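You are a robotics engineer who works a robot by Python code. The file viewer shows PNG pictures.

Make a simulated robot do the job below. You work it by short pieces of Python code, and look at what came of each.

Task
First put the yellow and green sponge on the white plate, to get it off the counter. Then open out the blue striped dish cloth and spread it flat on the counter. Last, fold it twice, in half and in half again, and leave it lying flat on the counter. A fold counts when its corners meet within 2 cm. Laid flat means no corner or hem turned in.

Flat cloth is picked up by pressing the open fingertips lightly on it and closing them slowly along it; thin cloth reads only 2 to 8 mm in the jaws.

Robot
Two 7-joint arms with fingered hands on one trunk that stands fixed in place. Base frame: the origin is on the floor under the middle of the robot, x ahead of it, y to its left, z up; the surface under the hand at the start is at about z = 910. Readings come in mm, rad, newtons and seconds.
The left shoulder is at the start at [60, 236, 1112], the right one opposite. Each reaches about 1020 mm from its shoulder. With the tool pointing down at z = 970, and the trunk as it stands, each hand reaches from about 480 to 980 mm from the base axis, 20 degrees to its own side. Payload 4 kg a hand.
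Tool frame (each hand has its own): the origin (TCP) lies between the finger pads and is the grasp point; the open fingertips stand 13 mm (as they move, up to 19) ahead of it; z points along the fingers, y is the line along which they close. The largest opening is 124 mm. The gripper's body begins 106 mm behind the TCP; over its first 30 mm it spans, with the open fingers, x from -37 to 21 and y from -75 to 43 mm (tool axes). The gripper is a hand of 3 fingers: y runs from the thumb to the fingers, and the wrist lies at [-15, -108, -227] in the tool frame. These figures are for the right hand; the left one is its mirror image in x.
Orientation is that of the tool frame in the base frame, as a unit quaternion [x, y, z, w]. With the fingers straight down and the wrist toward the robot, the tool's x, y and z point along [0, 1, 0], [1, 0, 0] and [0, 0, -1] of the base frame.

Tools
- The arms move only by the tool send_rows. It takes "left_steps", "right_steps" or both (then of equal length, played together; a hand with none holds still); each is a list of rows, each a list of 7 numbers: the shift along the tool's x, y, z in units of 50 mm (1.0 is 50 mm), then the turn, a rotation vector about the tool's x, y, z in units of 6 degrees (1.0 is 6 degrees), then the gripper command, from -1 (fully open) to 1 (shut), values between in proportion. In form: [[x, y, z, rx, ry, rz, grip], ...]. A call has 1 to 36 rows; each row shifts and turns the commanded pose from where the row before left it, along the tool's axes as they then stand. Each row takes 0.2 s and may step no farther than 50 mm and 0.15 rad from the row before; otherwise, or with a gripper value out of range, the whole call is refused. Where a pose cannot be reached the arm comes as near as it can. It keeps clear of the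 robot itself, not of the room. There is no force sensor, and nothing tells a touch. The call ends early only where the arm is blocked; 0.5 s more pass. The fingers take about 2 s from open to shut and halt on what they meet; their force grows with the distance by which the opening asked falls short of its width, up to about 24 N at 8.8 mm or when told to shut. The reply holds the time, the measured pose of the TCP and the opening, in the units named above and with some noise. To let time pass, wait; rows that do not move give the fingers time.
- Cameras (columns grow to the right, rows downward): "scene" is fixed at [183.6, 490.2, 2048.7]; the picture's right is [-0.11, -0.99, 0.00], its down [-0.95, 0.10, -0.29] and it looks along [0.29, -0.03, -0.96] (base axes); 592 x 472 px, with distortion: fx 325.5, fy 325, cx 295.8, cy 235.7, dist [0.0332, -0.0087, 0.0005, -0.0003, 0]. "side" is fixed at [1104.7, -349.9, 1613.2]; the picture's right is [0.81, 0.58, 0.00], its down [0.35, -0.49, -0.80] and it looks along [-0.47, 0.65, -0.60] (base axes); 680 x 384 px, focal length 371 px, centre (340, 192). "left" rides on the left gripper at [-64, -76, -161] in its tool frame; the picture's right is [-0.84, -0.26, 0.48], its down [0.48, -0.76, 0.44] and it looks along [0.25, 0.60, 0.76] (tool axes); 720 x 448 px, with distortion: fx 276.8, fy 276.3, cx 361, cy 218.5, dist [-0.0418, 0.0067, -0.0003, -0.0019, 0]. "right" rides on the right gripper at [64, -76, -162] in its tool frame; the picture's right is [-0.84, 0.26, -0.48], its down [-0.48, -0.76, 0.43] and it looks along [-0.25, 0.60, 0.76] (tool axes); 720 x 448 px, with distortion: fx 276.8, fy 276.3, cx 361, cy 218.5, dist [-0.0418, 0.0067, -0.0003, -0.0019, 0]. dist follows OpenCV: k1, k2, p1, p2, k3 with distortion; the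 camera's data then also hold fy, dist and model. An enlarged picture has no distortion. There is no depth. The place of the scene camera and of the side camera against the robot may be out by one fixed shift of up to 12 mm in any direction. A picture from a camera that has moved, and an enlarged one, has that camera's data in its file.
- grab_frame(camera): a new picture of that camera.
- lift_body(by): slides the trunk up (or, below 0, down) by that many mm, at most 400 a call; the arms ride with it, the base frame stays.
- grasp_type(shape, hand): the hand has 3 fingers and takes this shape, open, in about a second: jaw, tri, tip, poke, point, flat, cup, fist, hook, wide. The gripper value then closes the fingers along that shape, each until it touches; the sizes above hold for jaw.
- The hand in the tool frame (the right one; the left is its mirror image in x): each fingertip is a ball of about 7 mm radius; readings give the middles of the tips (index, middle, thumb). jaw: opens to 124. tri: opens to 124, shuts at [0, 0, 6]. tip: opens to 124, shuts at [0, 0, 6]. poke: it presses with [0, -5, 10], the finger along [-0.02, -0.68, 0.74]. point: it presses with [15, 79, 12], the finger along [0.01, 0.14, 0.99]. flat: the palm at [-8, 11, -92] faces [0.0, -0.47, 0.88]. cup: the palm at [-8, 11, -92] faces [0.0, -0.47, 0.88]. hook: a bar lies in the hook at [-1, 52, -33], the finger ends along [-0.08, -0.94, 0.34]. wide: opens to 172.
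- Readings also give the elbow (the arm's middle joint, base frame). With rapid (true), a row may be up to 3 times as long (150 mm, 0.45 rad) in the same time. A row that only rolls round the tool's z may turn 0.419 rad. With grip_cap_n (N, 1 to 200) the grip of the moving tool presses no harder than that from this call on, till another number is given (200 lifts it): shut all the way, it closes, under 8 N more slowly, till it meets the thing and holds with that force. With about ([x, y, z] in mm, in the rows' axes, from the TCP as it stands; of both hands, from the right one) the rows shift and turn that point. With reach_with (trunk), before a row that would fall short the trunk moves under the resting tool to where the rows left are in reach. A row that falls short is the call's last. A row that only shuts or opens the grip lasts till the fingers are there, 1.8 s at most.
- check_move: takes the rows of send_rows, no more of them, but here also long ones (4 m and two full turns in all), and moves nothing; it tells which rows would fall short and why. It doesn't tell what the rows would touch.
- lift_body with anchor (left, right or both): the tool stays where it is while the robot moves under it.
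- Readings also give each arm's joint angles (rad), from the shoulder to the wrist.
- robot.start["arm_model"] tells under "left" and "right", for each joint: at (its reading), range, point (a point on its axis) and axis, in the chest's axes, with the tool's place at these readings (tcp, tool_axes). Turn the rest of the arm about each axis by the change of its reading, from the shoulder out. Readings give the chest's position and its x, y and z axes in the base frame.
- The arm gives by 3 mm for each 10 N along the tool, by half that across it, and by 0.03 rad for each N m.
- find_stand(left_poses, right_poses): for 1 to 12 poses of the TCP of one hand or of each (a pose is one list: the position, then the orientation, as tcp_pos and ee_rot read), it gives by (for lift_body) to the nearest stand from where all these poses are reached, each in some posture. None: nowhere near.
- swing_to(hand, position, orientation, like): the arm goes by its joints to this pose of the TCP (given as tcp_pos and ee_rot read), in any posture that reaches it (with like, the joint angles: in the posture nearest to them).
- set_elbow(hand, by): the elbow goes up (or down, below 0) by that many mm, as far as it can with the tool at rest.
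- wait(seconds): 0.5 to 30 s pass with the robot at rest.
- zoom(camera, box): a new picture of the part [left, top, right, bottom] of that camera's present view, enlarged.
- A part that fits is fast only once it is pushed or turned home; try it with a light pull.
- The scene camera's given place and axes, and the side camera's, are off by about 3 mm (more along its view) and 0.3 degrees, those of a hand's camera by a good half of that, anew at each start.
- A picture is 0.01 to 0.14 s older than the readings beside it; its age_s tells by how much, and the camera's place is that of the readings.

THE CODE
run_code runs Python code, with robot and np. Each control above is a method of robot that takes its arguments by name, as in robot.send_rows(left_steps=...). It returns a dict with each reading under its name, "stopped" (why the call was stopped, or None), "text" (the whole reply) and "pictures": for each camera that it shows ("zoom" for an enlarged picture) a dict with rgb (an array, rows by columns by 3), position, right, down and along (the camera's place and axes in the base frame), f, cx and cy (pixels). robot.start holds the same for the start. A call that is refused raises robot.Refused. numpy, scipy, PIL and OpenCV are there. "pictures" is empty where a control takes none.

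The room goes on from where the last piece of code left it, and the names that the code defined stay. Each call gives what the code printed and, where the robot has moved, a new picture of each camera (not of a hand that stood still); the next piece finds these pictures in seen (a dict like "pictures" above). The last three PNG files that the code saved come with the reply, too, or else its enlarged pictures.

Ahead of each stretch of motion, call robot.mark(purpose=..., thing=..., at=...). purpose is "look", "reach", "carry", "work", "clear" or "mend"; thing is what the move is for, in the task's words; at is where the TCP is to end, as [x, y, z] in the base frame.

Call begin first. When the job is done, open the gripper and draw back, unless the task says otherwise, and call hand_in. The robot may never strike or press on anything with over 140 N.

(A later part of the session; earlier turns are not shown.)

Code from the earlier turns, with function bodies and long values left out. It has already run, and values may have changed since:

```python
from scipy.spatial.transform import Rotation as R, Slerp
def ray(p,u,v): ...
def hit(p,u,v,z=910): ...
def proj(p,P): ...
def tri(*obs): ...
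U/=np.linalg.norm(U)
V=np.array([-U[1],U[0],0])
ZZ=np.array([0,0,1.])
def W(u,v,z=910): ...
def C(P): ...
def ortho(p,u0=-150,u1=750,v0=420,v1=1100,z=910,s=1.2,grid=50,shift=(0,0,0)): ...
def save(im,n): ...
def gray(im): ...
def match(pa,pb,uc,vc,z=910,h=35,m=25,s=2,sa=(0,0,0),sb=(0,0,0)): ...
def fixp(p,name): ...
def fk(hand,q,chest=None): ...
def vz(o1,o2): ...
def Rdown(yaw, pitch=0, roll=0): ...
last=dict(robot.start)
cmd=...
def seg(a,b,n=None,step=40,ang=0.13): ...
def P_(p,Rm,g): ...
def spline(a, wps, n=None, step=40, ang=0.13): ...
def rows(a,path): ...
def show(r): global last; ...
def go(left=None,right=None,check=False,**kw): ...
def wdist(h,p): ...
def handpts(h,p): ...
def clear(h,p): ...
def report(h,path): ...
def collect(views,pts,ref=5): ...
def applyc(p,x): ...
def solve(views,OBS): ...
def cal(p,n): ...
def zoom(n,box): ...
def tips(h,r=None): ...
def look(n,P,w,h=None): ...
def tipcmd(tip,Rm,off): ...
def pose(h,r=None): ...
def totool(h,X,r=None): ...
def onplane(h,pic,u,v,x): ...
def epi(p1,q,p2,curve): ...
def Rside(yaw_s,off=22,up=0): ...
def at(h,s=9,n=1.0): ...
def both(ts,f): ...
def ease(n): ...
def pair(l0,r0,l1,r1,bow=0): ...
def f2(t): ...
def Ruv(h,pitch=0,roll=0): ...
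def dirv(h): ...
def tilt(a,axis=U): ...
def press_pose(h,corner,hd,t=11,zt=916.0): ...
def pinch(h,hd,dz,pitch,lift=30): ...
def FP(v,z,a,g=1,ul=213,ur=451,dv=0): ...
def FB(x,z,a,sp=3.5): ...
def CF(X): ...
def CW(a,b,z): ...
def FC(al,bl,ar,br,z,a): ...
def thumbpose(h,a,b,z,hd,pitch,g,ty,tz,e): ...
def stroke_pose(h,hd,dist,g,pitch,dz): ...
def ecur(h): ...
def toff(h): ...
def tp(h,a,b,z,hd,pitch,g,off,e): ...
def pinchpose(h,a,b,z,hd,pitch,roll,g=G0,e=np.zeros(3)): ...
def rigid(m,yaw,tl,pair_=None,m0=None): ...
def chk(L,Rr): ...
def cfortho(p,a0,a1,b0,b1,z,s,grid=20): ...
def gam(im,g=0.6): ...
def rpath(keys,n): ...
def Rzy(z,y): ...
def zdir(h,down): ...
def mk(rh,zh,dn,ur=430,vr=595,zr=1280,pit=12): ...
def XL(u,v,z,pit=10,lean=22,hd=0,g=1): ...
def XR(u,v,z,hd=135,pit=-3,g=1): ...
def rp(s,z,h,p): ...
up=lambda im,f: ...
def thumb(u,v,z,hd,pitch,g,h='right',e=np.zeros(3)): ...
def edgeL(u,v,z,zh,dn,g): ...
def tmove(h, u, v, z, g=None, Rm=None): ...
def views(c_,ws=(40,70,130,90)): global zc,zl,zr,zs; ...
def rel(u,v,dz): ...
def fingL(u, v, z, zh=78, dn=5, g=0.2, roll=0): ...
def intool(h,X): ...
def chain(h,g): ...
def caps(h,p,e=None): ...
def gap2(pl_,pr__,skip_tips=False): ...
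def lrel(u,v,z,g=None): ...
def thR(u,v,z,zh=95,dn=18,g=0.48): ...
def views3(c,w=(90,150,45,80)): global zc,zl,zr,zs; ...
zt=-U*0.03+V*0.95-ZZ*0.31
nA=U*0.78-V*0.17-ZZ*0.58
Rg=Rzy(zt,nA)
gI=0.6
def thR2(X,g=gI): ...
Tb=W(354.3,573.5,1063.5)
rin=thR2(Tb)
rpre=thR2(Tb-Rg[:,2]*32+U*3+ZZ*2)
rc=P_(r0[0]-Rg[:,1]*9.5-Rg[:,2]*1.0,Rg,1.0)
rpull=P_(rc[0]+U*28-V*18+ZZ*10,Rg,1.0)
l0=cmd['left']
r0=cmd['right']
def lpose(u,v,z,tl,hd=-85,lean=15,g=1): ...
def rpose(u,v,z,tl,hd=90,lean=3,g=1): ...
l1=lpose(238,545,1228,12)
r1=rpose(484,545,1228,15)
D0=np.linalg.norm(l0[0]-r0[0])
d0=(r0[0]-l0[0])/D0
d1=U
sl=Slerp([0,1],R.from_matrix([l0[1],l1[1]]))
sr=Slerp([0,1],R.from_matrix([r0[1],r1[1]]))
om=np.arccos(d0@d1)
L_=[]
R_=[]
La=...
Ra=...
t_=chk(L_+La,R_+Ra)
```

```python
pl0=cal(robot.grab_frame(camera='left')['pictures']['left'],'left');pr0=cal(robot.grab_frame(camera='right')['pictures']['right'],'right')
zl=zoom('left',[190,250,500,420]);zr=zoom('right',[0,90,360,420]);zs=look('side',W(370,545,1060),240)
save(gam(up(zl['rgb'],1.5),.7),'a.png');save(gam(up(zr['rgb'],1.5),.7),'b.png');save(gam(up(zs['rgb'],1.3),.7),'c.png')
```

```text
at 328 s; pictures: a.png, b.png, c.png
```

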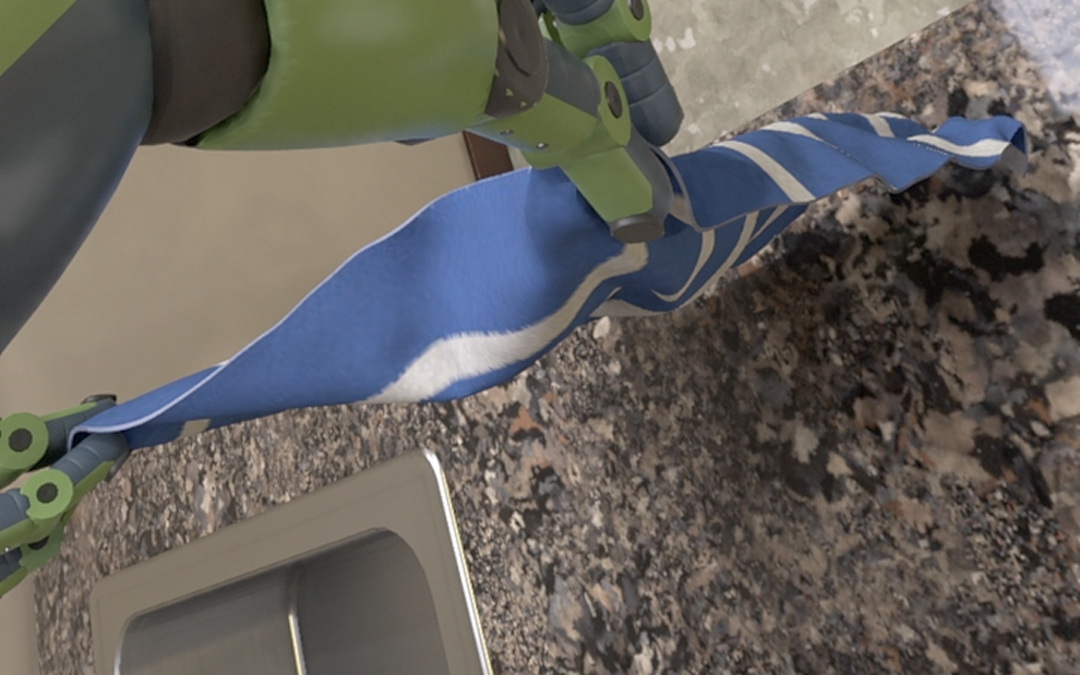

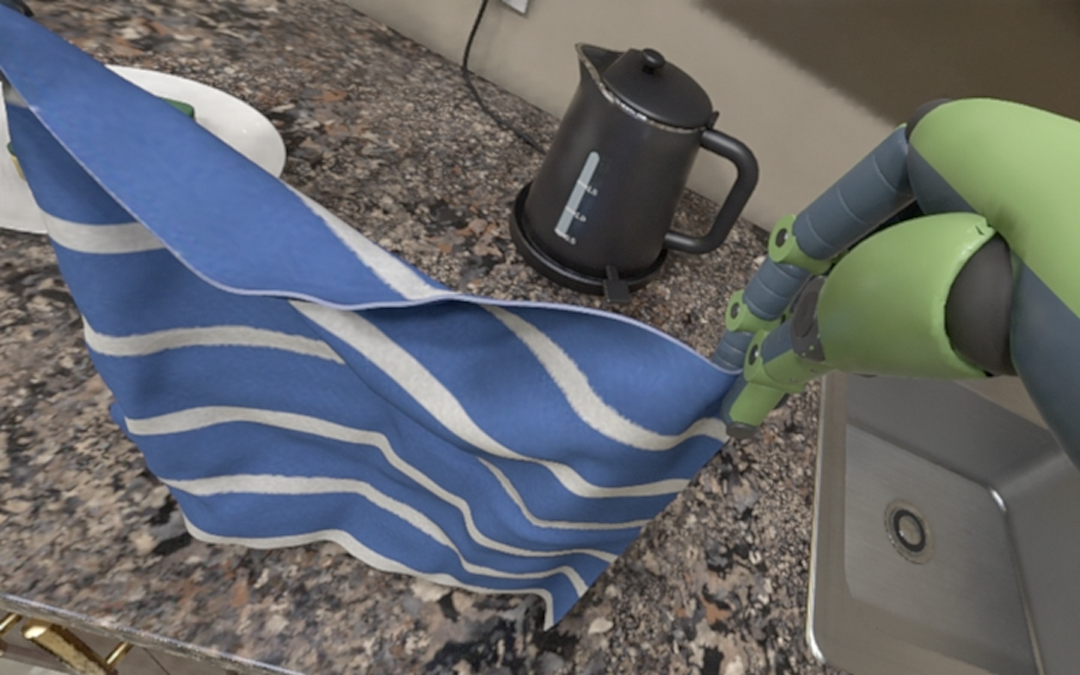

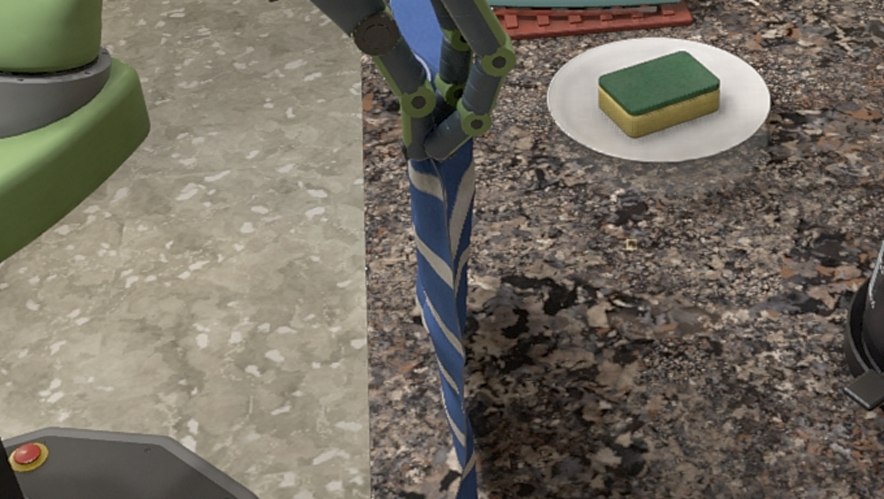

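```python
f=1.5
cR=np.array([(0,70),(40,120),(90,172),(140,225),(185,262),(225,288),(280,295),(340,306),(400,303),(450,297),(520,303),(600,312),(640,323),(680,342),(735,372)])/f
cL=np.array([(535,168),(490,180),(450,195),(405,222),(360,250),(325,282),(290,315),(258,340),(225,365),(190,392),(160,412),(130,424),(100,430),(72,437)])/f
Xs=[]
for q in cL:
    X,e,w_=epi(zl,q,zr,cR);Xs.append(X);print(np.round(q*f),np.round(C(X)),e,np.round(w_*f))
print([np.round(C(t)) for t in tips('left')],[np.round(C(t)) for t in tips('right')])
for q in[(548,628),(545,597),(190,530)]:
    print(q,[np.round(C(hit(zr,q[0]/f,q[1]/f,z))) for z in(930,945,960)])
print(np.round(C(tri((zr,190/f,530/f),(zl,1025/f,150/f))[0])),tri((zr,190/f,530/f),(zl,1025/f,150/f))[1])
```

```text
[535. 168.] [ 282.  531. 1200.] [0.0, 0.0] [102. 185.]
[490. 180.] [ 307.  525. 1191.] [0.0, 0.0] [181. 259.]
[450. 195.] [ 324.  522. 1191.] [0.1, 0.1] [234. 289.]
[405. 222.] [ 339.  524. 1196.] [0.1, 0.1] [292. 297.]
[360. 250.] [ 355.  526. 1201.] [0.0, 0.0] [350. 306.]
[325. 282.] [ 367.  531. 1206.] [0.1, 0.1] [400. 303.]
[290. 315.] [ 378.  536. 1212.] [0.0, 0.0] [448. 297.]
[258. 340.] [ 390.  538. 1216.] [0.0, 0.0] [491. 300.]
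[225. 365.] [ 402.  541. 1219.] [0.1, 0.1] [533. 304.]
[190. 392.] [ 416.  544. 1223.] [0.2, 0.2] [580. 310.]
[160. 412.] [ 429.  546. 1226.] [0.0, 0.0] [622. 318.]
[130. 424.] [ 443.  545. 1229.] [0.0, 0.0] [662. 333.]
[100. 430.] [ 458.  543. 1231.] [0.1, 0.1] [701. 353.]
[ 72. 437.] [ 471.  541. 1233.] [0.7, 0.7] [735. 372.]
[array([ 232.,  536., 1222.]), array([ 247.,  538., 1226.]), array([ 240.,  550., 1225.])] [array([ 471.,  547., 1225.]), array([ 489.,  547., 1225.]), array([ 481.,  536., 1220.])]
(548, 628) [array([486., 531., 930.]), array([483., 528., 945.]), array([481., 524., 960.])]
(545, 597) [array([476., 547., 930.]), array([474., 543., 945.]), array([472., 539., 960.])]
(190, 530) [array([275., 523., 930.]), array([280., 520., 945.]), array([285., 516., 960.])]
[256. 544. 868.] [7.2, 7.2]
at 328 s; pictures: none, as the robot has not moved
```

```python
l0=cmd['left'];r0=cmd['right'];uL,uR=229,494
ks=[(490,1226,11,15),(449,1205,10,15),(444,1165,10,15)]
L1=spline(l0,[lpose(uL,v,z,a) for v,z,a,b in ks],n=11);R1=spline(r0,[rpose(uR,v,z,b) for v,z,a,b in ks],n=11)
ks=[(490,1158,13,18),(570,1128,19,25),(650,1085,25,33),(716,1048,30,38)]
L2=spline(L1[-1],[lpose(uL,v,z,a) for v,z,a,b in ks],n=22);R2=spline(R1[-1],[rpose(uR,v,z,b) for v,z,a,b in ks],n=22)
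L_=L1+[L1[-1]]*2+L2;R_=R1+[R1[-1]]*2+R2
report('left',L_);report('right',R_)
t_=chk(L_,R_);print(t_.split('\nleft fingertips')[0])
if 'every row' in t_:
    robot.mark(purpose='work',thing='blue striped dish cloth (first fold: lay the lower half)',at=[float(x) for x in R_[-1][0]])
    go(left=L_,right=R_)
```

```text
left 35 rows; wrist max 609 {'kettle': 142, 'handle': 276, 'switch': 205, 'shelf': 120}
right 35 rows; wrist max 691 {'kettle': 141, 'handle': 142, 'switch': 122, 'shelf': 271}
every row is in reach
left uvz [ 227.6  712.8 1048.4] err [-1.4 -3.2  0.4] aerr 0.2 g 1.00 gap 0.2 [[-7.3, 8.2, 4.6], [8.5, 7.2, 5.1], [1.8, -5.1, 6.9]] q [-0.579, 0.66, -1.033, 1.567, -2.567, -1.15, 0.141]
right uvz [ 489.3  713.1 1050.5] err [-4.7 -2.9  2.5] aerr 0.4 g 1.00 gap 0.2 [[8.7, 4.1, 5.8], [-9.2, 3.8, 5.3], [-1.3, -7.3, 7.3]] q [0.237, 1.504, 1.4, 1.18, 1.229, -0.419, -2.838]
t 339.4 stopped None chest [4.2, 0.0, 1112.0]
at 339 s; pictures: scene, right, left, side
```

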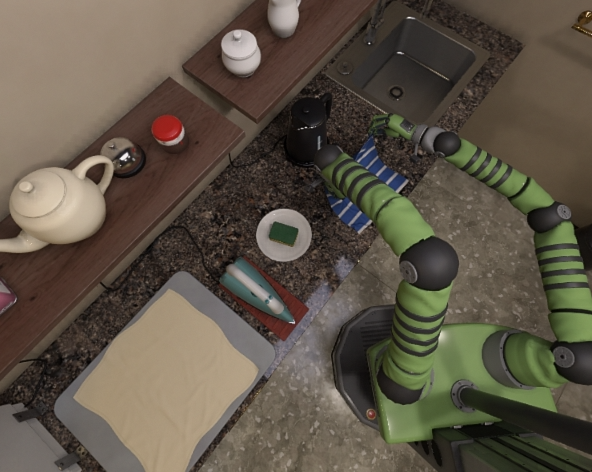

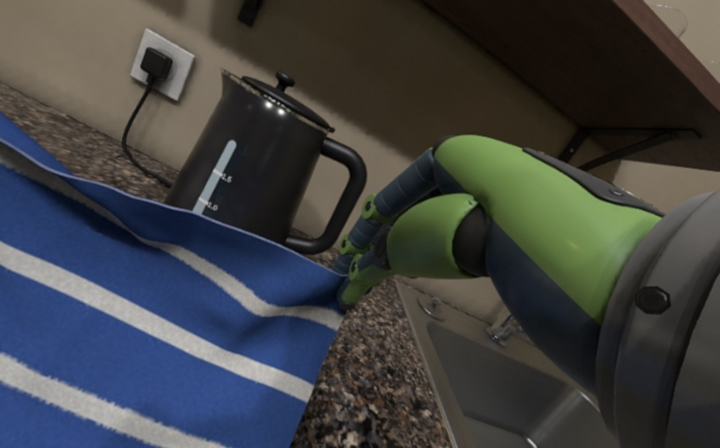

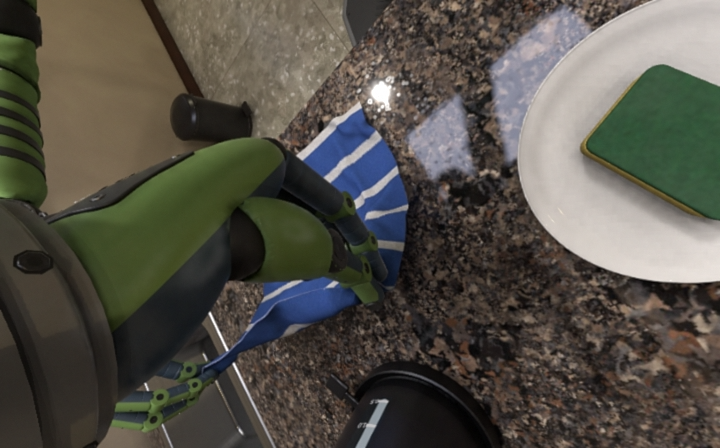

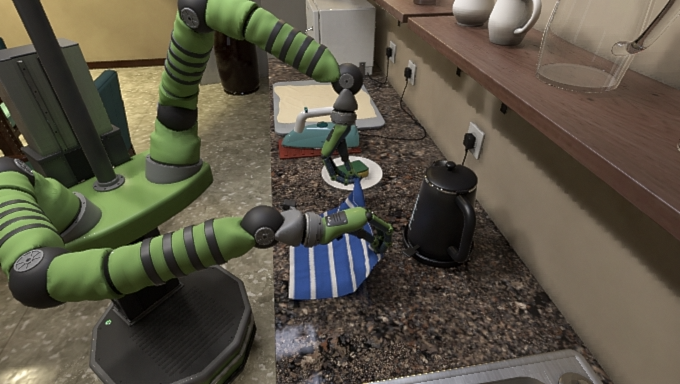

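```python
import inspect
print(cmd)
print(U,V,W(0,0,0))
```

```text
{'left': [array([ 670.6,  339.6, 1048. ]), array([[ 0.6, -0.6,  0.5],
       [-0.7, -0.7,  0.2],
       [ 0.3, -0.5, -0.8]]), np.float64(1.0)], 'right': [array([ 856.7,  150.9, 1048. ]), array([[-0.7,  0.6,  0.4],
       [ 0.7,  0.6,  0.5],
       [ 0. ,  0.6, -0.8]]), np.float64(1.0)]}
[ 0.7 -0.7  0. ] [0.7 0.7 0. ] [0. 0. 0.]
at 339 s; pictures: none, as the robot has not moved
```

```python
zc=look('scene',W(360,620,930),190)
zs=look('side',W(360,640,960),260)
pl=cal(robot.grab_frame(camera='left')['pictures']['left'],'left')
pr=cal(robot.grab_frame(camera='right')['pictures']['right'],'right')
save(gam(up(zc['rgb'],1.5),.6),'a.png');save(gam(up(zs['rgb'],1.5),.6),'b.png')
save(gam(np.vstack([pl['rgb'],pr['rgb']]),.6),'c.png')
print(zc['rgb'].shape,zs['rgb'].shape)
```

```text
(476, 592, 3) (384, 680, 3)
at 345 s; pictures: a.png, b.png, c.png
```

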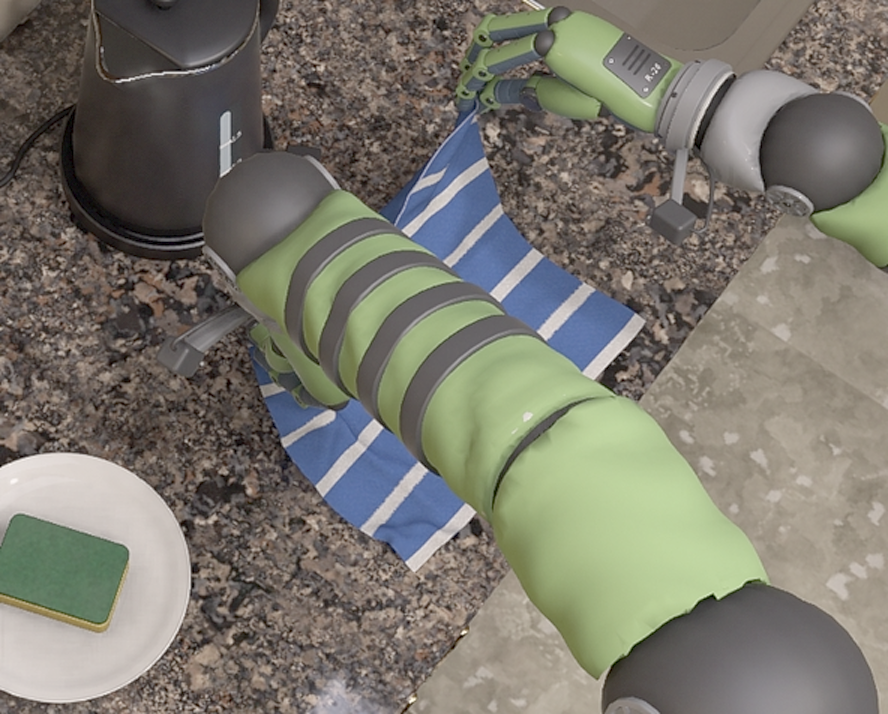

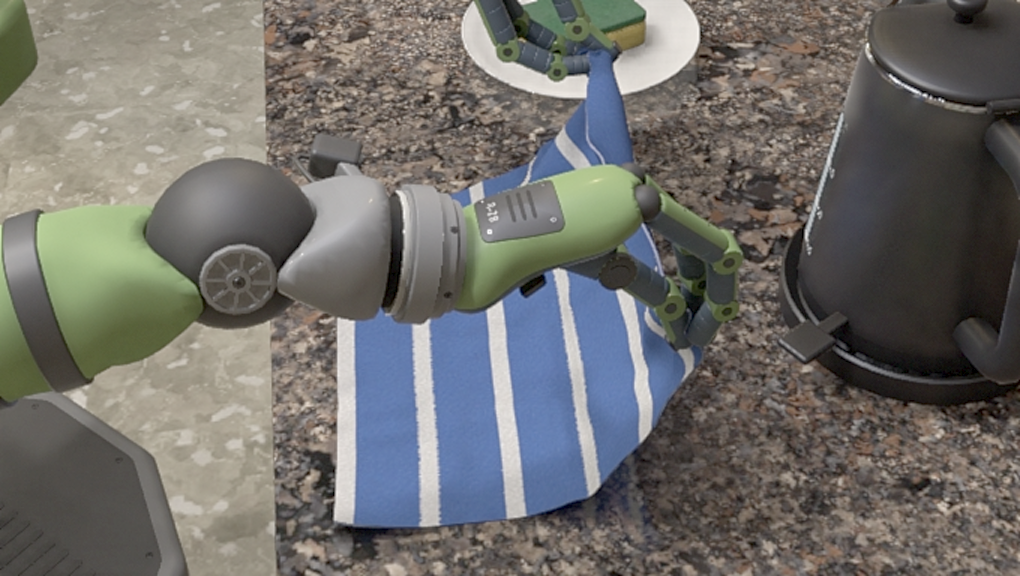

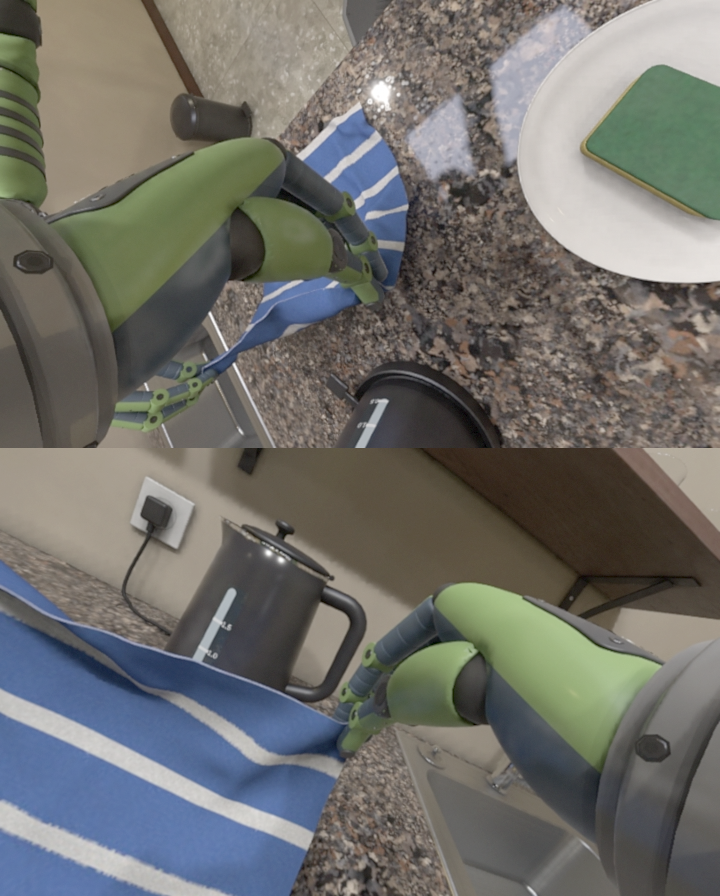

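```python
print('BL scene',C(hit(zc,415/1.5,571/1.5,912)),'left',C(hit(pl,359,103,912)))
X,e=tri((zc,415/1.5,571/1.5),(pl,359,103));print(C(X),e)
print('BR scene',C(hit(zc,644/1.5,320/1.5,912)),'side',C(hit(zs,335/1.5,522/1.5,912)))
X,e=tri((zc,644/1.5,320/1.5),(zs,335/1.5,522/1.5));print(C(X),e)
for h in('left','right'): print(h,C(pose(h)[0]),[C(t).round(1) for t in tips(h)],last[h+'_opening'] if h+'_opening' in last else [k for k in last if k.startswith(h)])
zl=look('left',pose('left')[0],90,70);zr=look('right',pose('right')[0],90,70)
zl2=look('left',W(215,530,912),140,110)
save(gam(np.hstack([zl['rgb'],zr['rgb']]),.55),'a.png');save(gam(zl2['rgb'],.6),'b.png')
save(gam(ortho(zs,150,560,460,760,912,2.2),.6),'c.png')
```

```text
BL scene [206.5 535.7 912. ] left [207.7 539.1 912. ]
[209.  535.9 906.4] [0.4, 0.4]
BR scene [499.8 517.6 912. ] side [485.1 517.5 912. ]
[493.2 517.6 922.4] [0.4, 0.4]
left [ 227.6  712.8 1048.4] [array([ 222.4,  708.3, 1038.7]), array([ 237.7,  708.5, 1042.9]), array([ 230.7,  720.5, 1045.6])] ['left_tcp_pos', 'left_ee_rot', 'left_finger_gap', 'left_shape', 'left_fingertips', 'left_joint angles', 'left_elbow', "left joints allow a turn about the tool's z of"]
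right [ 489.3  713.1 1050.5] [array([ 480.4,  719.6, 1048.8]), array([ 498.3,  719.6, 1048.3]), array([ 490.3,  711.9, 1040.2])] ['right_tcp_pos', 'right_ee_rot', 'right_finger_gap', 'right_shape', 'right_fingertips', 'right_joint angles', 'right_elbow', "right joints allow a turn about the tool's z of"]
at 350 s; pictures: a.png, b.png, c.png
```

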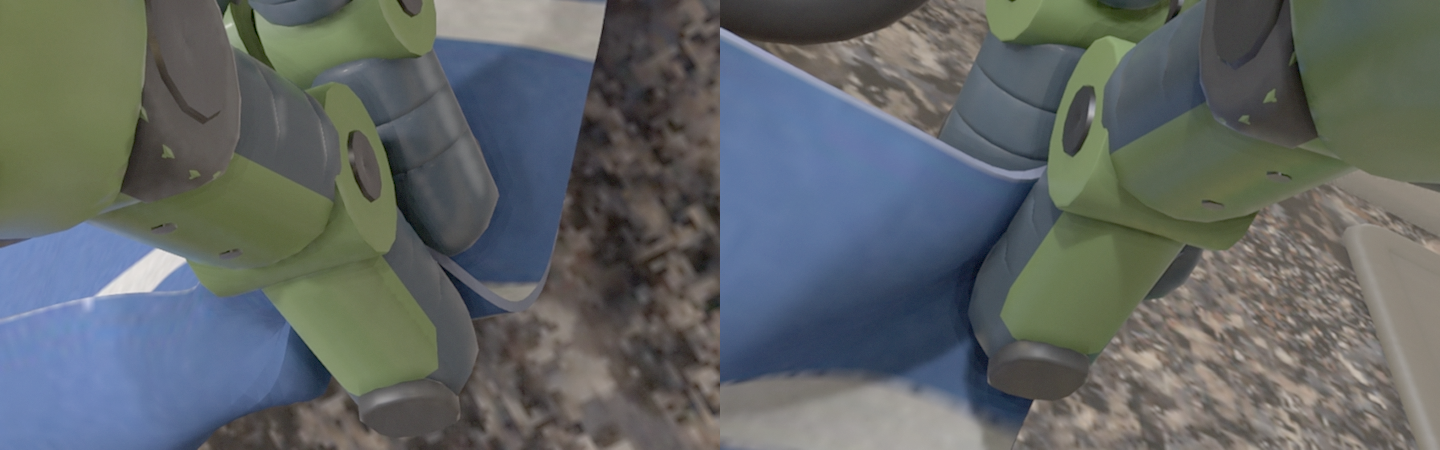

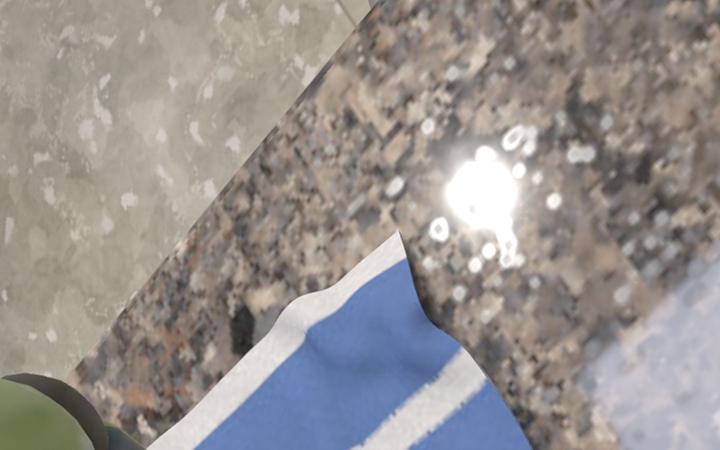

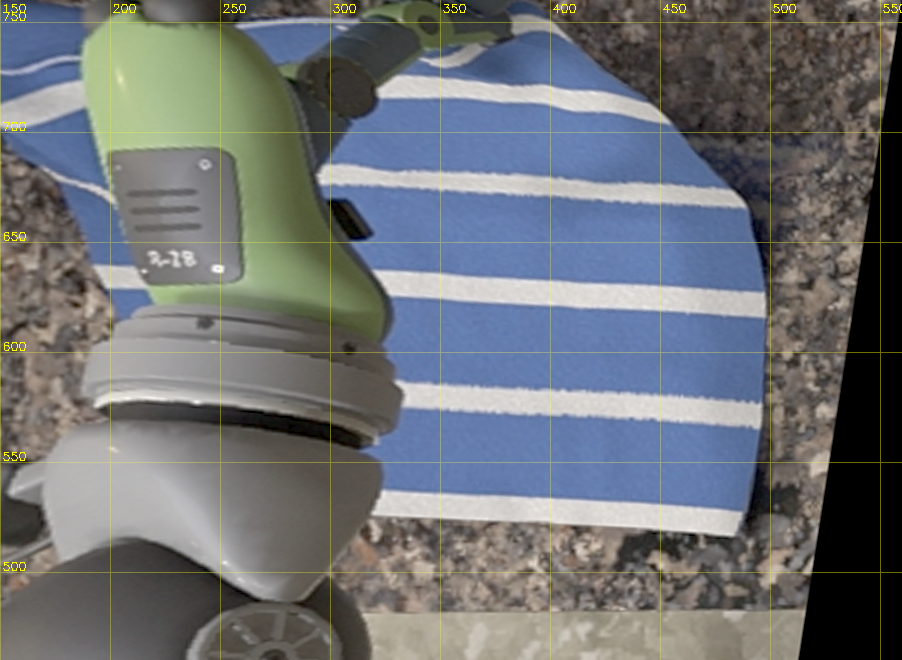

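```python
Lp=spline(cmd['left'],[lpose(223,642,1010,30),lpose(219,572,962,30)],n=14)
Rp=spline(cmd['right'],[rpose(491,626,1008,45),rpose(489,552,962,52)],n=14)
print(chk(Lp,Rp));report('left',Lp);report('right',Rp)
for tl in (25,35,45):
    Le=seg(Lp[-1],lpose(219,554,932,tl),3);Re=seg(Rp[-1],rpose(489,531,932,tl+25),3)
    print(tl,chk(Lp+Le,Rp+Re));report('left',Le);report('right',Re)
print([round(np.linalg.norm(a[0]-b[0])) for a,b in zip(Lp,Rp)], np.linalg.norm(cmd['left'][0]-cmd['right'][0]))
```

```text
every row is in reach
left fingertips at the last pose, as now bent (base frame): [[554.0, 247.0, 954.0], [565.0, 235.0, 959.0], [568.0, 250.0, 961.0]]
right fingertips at the last pose, as now bent (base frame): [[731.0, 51.0, 965.0], [743.0, 38.0, 965.0], [734.0, 40.0, 955.0]]
left 14 rows; wrist max 597 {'kettle': 148, 'handle': 281, 'switch': 208, 'shelf': 128}
right 14 rows; wrist max 681 {'kettle': 148, 'handle': 151, 'switch': 125, 'shelf': 280}
25 every row is in reach
left fingertips at the last pose, as now bent (base frame): [[541.0, 234.0, 924.0], [552.0, 222.0, 929.0], [555.0, 237.0, 930.0]]
right fingertips at the last pose, as now bent (base frame): [[716.0, 36.0, 934.0], [728.0, 23.0, 934.0], [718.0, 25.0, 925.0]]
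left 3 rows; wrist max 463 {'kettle': 272, 'handle': 389, 'switch': 288, 'shelf': 292}
right 3 rows; wrist max 533 {'kettle': 289, 'handle': 321, 'switch': 239, 'shelf': 473}
35 every row is in reach
left fingertips at the last pose, as now bent (base frame): [[542.0, 235.0, 924.0], [552.0, 222.0, 928.0], [556.0, 237.0, 932.0]]
right fingertips at the last pose, as now bent (base frame): [[716.0, 36.0, 936.0], [728.0, 23.0, 936.0], [720.0, 26.0, 925.0]]
left 3 rows; wrist max 452 {'kettle': 271, 'handle': 389, 'switch': 288, 'shelf': 304}
right 3 rows; wrist max 534 {'kettle': 289, 'handle': 323, 'switch': 239, 'shelf': 477}
45 every row is in reach
left fingertips at the last pose, as now bent (base frame): [[543.0, 236.0, 924.0], [553.0, 223.0, 928.0], [556.0, 237.0, 933.0]]
right fingertips at the last pose, as now bent (base frame): [[716.0, 36.0, 937.0], [728.0, 23.0, 937.0], [721.0, 27.0, 926.0]]
left 3 rows; wrist max 441 {'kettle': 272, 'handle': 389, 'switch': 288, 'shelf': 317}
right 3 rows; wrist max 547 {'kettle': 289, 'handle': 324, 'switch': 239, 'shelf': 480}
[265, 266, 266, 267, 267, 268, 268, 269, 269, 270, 270, 270, 271, 271] 264.9999999999999
at 354 s; pictures: scene, side
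```

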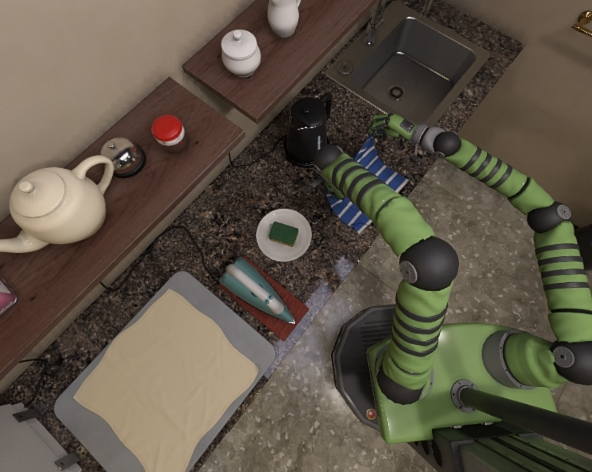

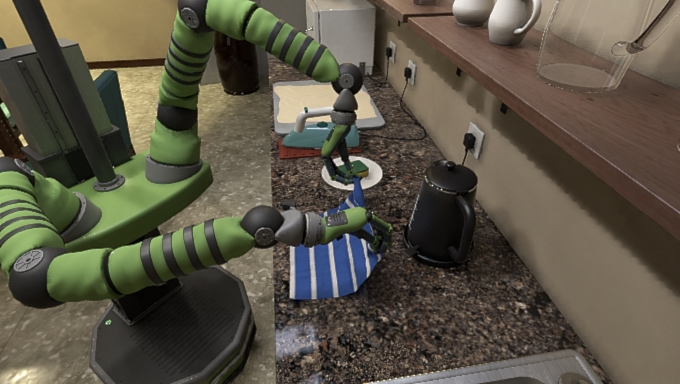

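```python
Lp=spline(cmd['left'],[lpose(224,642,1010,30),lpose(220,572,962,30)],n=14)
Rp=spline(cmd['right'],[rpose(490,626,1008,45),rpose(488,552,962,52)],n=14)
robot.mark(purpose='work',thing='dish cloth',at=Rp[-1][0].tolist())
r=go(left=Lp,right=Rp)
zc=look('scene',W(360,600,930),170)
zs=look('side',W(360,600,930),240)
pl=cal(robot.grab_frame(camera='left')['pictures']['left'],'left')
pr=cal(robot.grab_frame(camera='right')['pictures']['right'],'right')
save(gam(up(zc['rgb'],1.5),.6),'a.png');save(gam(up(zs['rgb'],1.5),.6),'b.png')
save(gam(np.vstack([pl['rgb'],pr['rgb']]),.6),'c.png')
for h in('left','right'): print(h,C(pose(h)[0]),[C(t).round(1) for t in tips(h)])
```

```text
left uvz [221.  570.2 965.4] err [ 1.  -1.8  3.4] aerr 0.4 g 1.00 gap 0.2 [[-7.3, 8.2, 4.6], [8.5, 7.2, 5.1], [1.8, -5.1, 6.9]] q [-0.82, 0.576, -1.019, 2.066, -2.499, -0.757, 0.117]
right uvz [485.1 549.7 964.4] err [-2.9 -2.3  2.4] aerr 0.2 g 1.00 gap 0.2 [[8.7, 4.1, 5.8], [-9.2, 3.8, 5.3], [-1.3, -7.3, 7.3]] q [0.806, 1.782, 1.459, 1.836, 0.48, -0.339, -2.461]
t 358.0 stopped None chest [2.7, -0.2, 1110.8]
left [221.  570.2 965.4] [array([215.9, 565.7, 955.7]), array([231.1, 565.8, 959.9]), array([224.2, 577.9, 962.6])]
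right [485.1 549.7 964.4] [array([476.1, 556.4, 964.3]), array([494. , 556.6, 963.9]), array([486. , 551. , 954.1])]
at 359 s; pictures: scene, right, left, side, a.png, b.png, c.png
```

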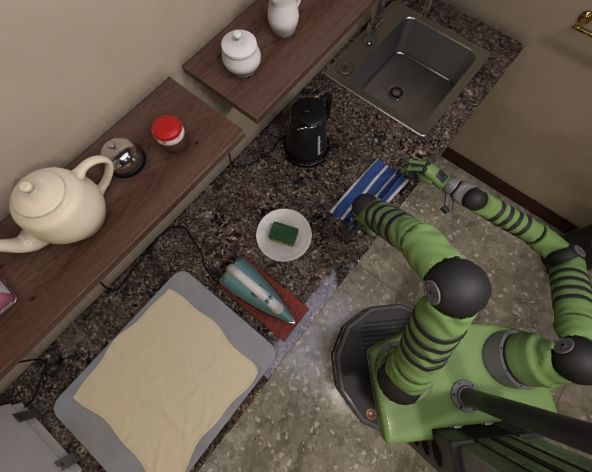

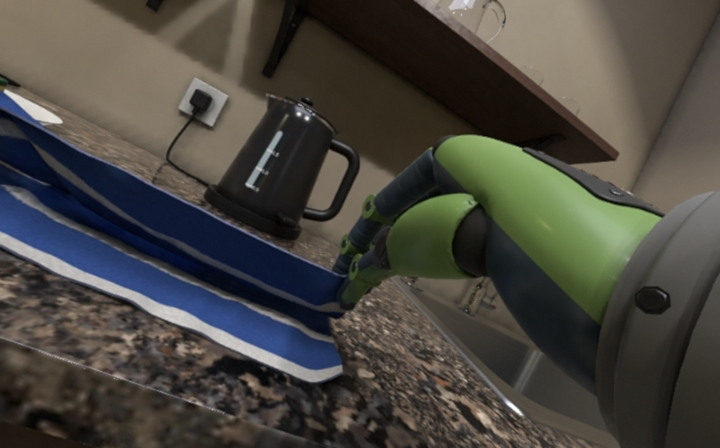

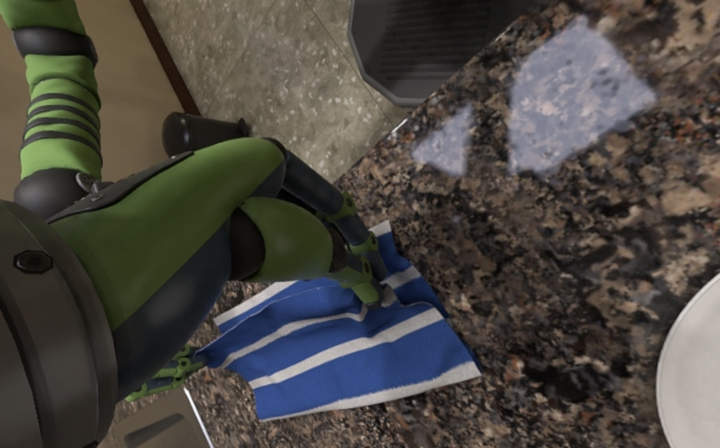

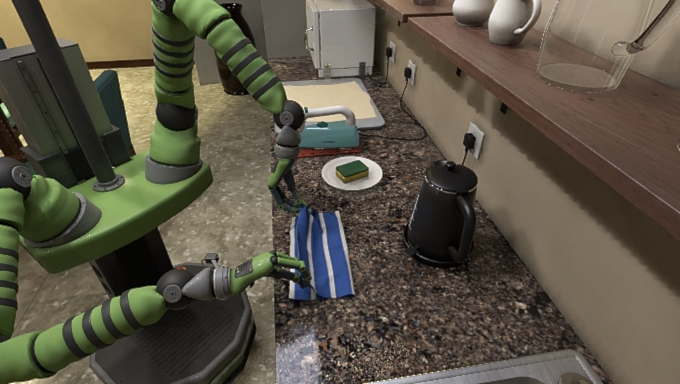

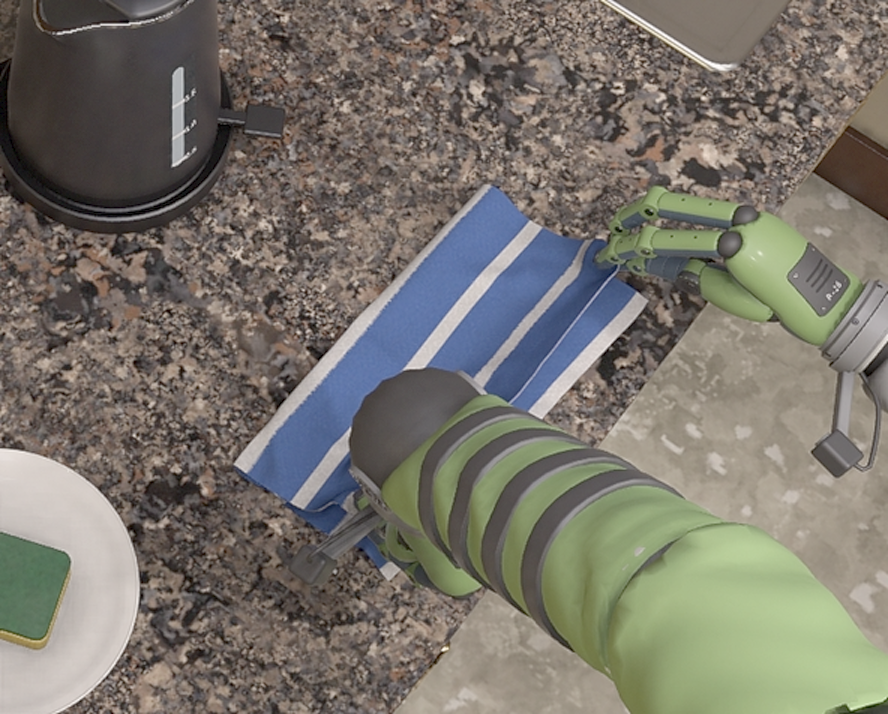

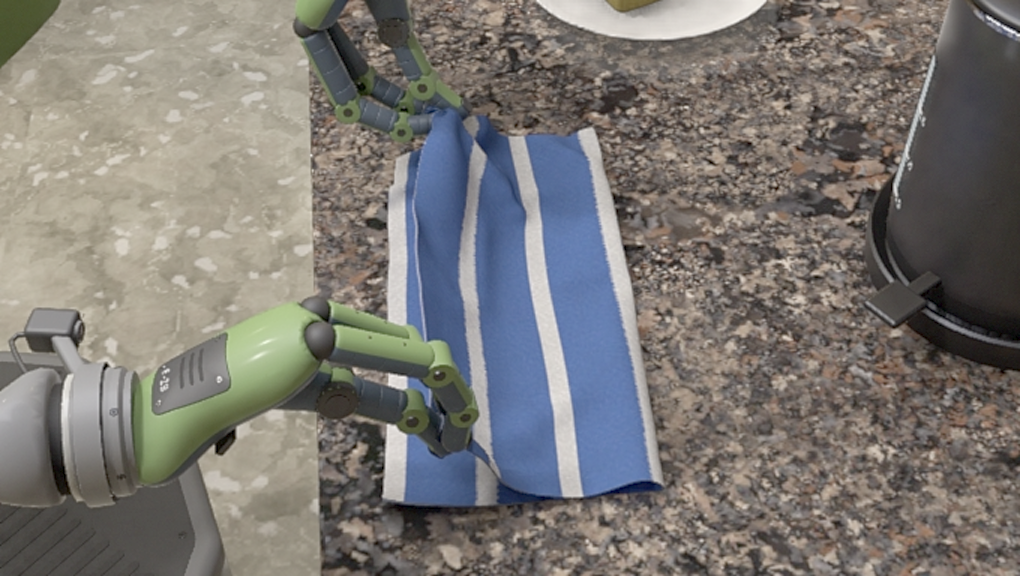

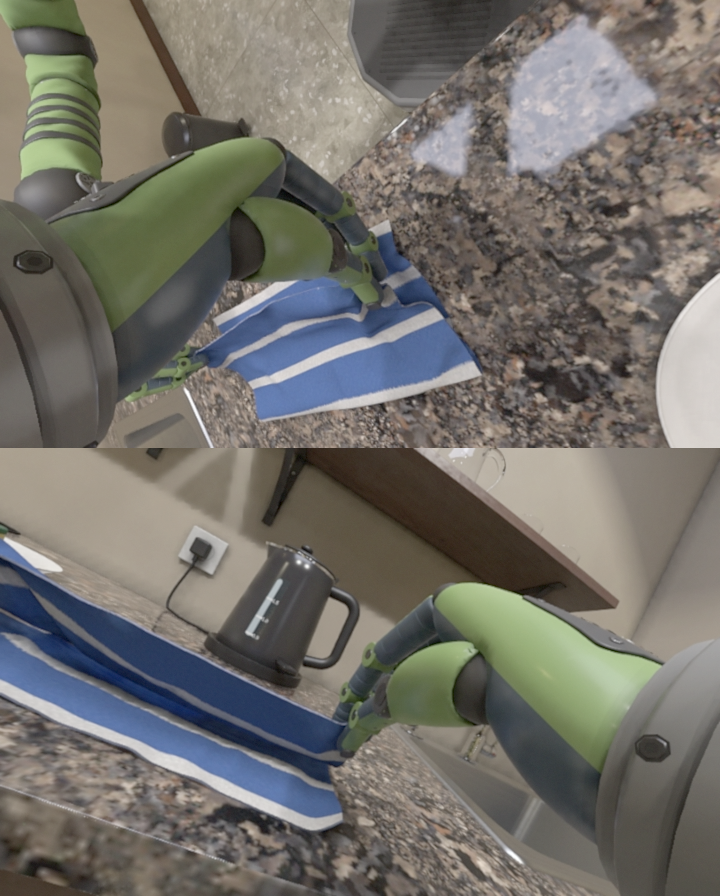

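```python
for nm,obs in dict(BL=[(zc,389/1.5,580/1.5),(zs,397/1.5,156/1.5),(pl,388,220)],BR=[(zc,647/1.5,301/1.5),(zs,383/1.5,499/1.5),(pl,216,320)],
                   FL=[(zc,234/1.5,465/1.5),(zs,593/1.5,127/1.5),(pl,481,376)],FR=[(zc,489/1.5,184/1.5),(zs,662/1.5,486/1.5),(pl,259,421)]).items():
    X,e=tri(*obs);print(nm,C(X),e)
zl=look('left',W(215,570,940),200,150);zr=look('right',W(480,545,935),200,150)
z1=look('side',W(220,570,945),70);z2=look('side',W(485,550,940),80)
save(gam(np.hstack([zl['rgb'],zr['rgb']]),.55),'a.png');save(gam(np.hstack([z1['rgb'],z2['rgb']]),.6),'b.png')
z3=look('scene',W(220,570,945),45);z4=look('scene',W(485,550,940),45)
save(gam(np.hstack([z3['rgb'],z4['rgb']]),.6),'c.png')
```

```text
BL [206.6 537.7 913.4] [1.4, 1.3, 0.6]
BR [493.1 517.6 922.5] [1.4, 0.2, 1.5]
FL [204.7 672.1 920.2] [1.9, 1.0, 1.3]
FR [504.5 661.4 920.1] [3.0, 3.2, 3.4]
at 367 s; pictures: a.png, b.png, c.png
```

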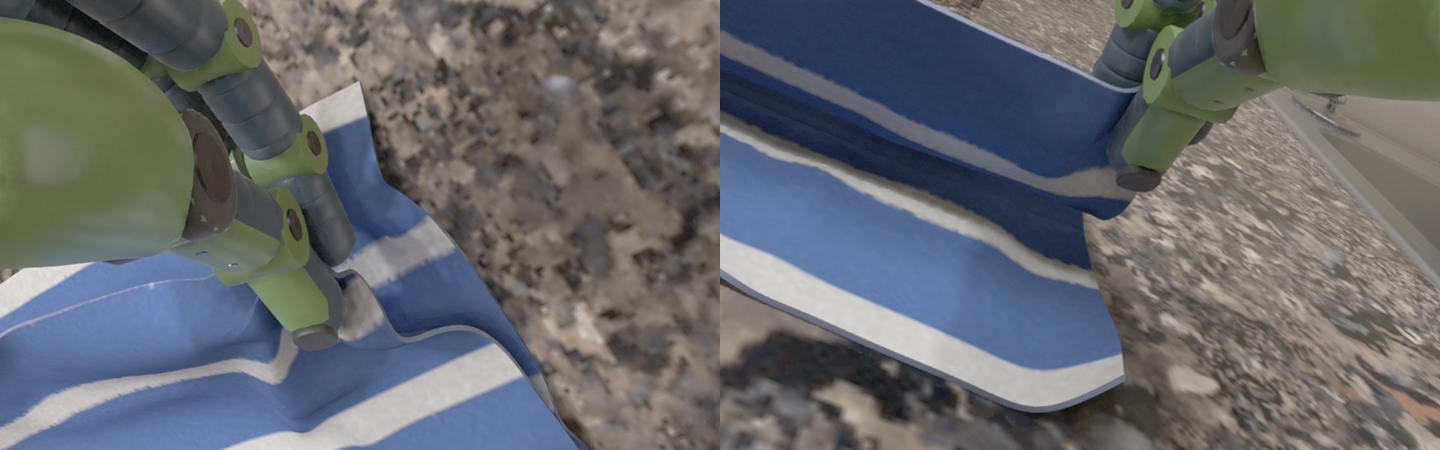

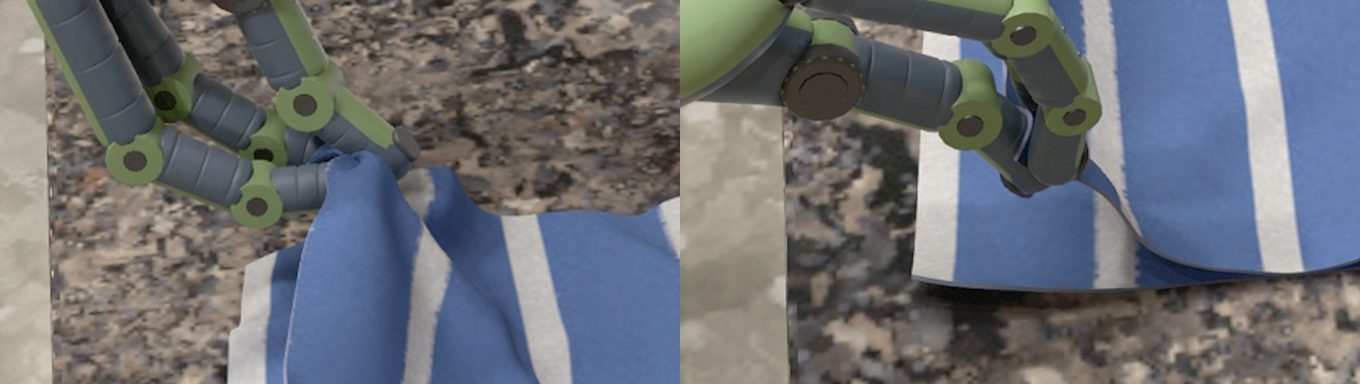

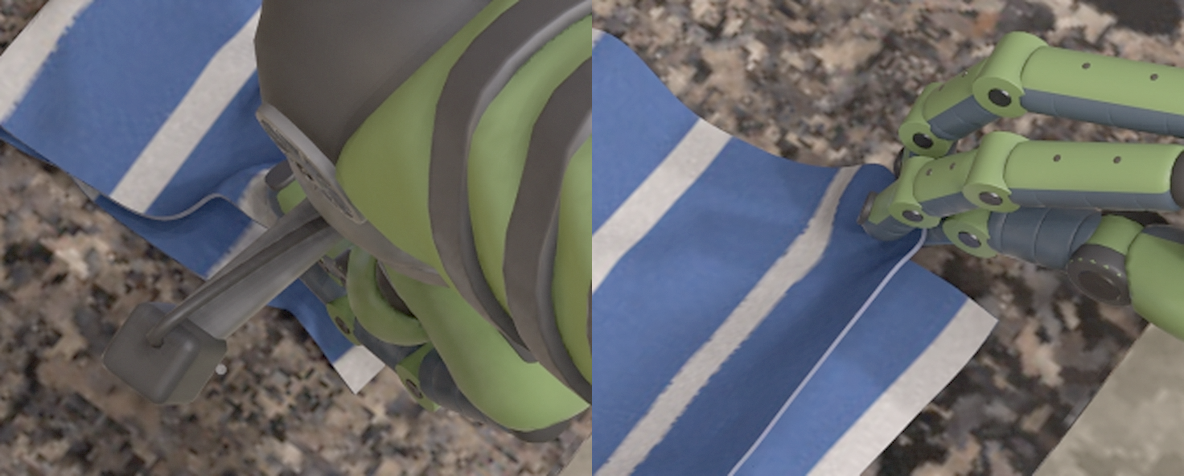

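```python
def low(h,p):
    A,ra=caps(h,p,ecur(h));return float((A[:,2]-ra).min())
La=lpose(218,548,932,25);Ra=rpose(488.5,528,931,56)
print(low('left',La),low('right',Ra))
Lp=spline(cmd['left'],[La],n=5);Rp=spline(cmd['right'],[Ra],n=5)
print(chk(Lp,Rp))
if low('left',La)>912.5 and low('right',Ra)>912.5:
    robot.mark(purpose='work',thing='dish cloth',at=Ra[0].tolist())
    r=go(left=Lp,right=Rp)
    zl=look('left',W(215,560,920),220,165);zr=look('right',W(480,535,920),200,150)
    zs=look('side',W(360,590,920),200)
    zc=look('scene',W(360,590,920),140)
    save(gam(np.hstack([zl['rgb'],zr['rgb']]),.55),'a.png');save(gam(up(zs['rgb'],1.8),.6),'b.png');save(gam(up(zc['rgb'],1.6),.6),'c.png')
    for h in('left','right'): print(h,C(pose(h)[0]),[C(t).round(1) for t in tips(h)])
```

```text
918.9547330005348 916.1085378743818
every row is in reach
left fingertips at the last pose, as now bent (base frame): [[535.0, 230.0, 924.0], [546.0, 218.0, 929.0], [550.0, 233.0, 930.0]]
right fingertips at the last pose, as now bent (base frame): [[713.0, 35.0, 934.0], [726.0, 22.0, 934.0], [718.0, 23.0, 924.0]]
left uvz [218.5 547.8 933.3] err [ 0.5 -0.2  1.3] aerr 0.2 g 1.00 gap 0.2 [[-7.3, 8.2, 4.6], [8.5, 7.2, 5.1], [1.8, -5.1, 6.9]] q [-0.74, 0.602, -0.941, 2.096, -2.428, -0.771, 0.063]
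right uvz [485.4 526.5 933.9] err [-3.1 -1.5  2.9] aerr 0.2 g 1.00 gap 0.2 [[8.7, 4.1, 5.8], [-9.2, 3.8, 5.3], [-1.7, -7.6, 6.5]] q [0.911, 1.864, 1.414, 1.873, 0.328, -0.239, -2.412]
t 372.4 stopped None chest [3.5, -0.6, 1111.7]
left [218.5 547.8 933.3] [array([213.4, 542.4, 924. ]), array([228.6, 543.1, 928.2]), array([221.6, 555.2, 929.8])]
right [485.4 526.5 933.9] [array([476.4, 533.2, 934.3]), array([494.3, 533.4, 933.8]), array([486.7, 527.7, 923.9])]
at 374 s; pictures: scene, right, left, side, a.png, b.png, c.png
```

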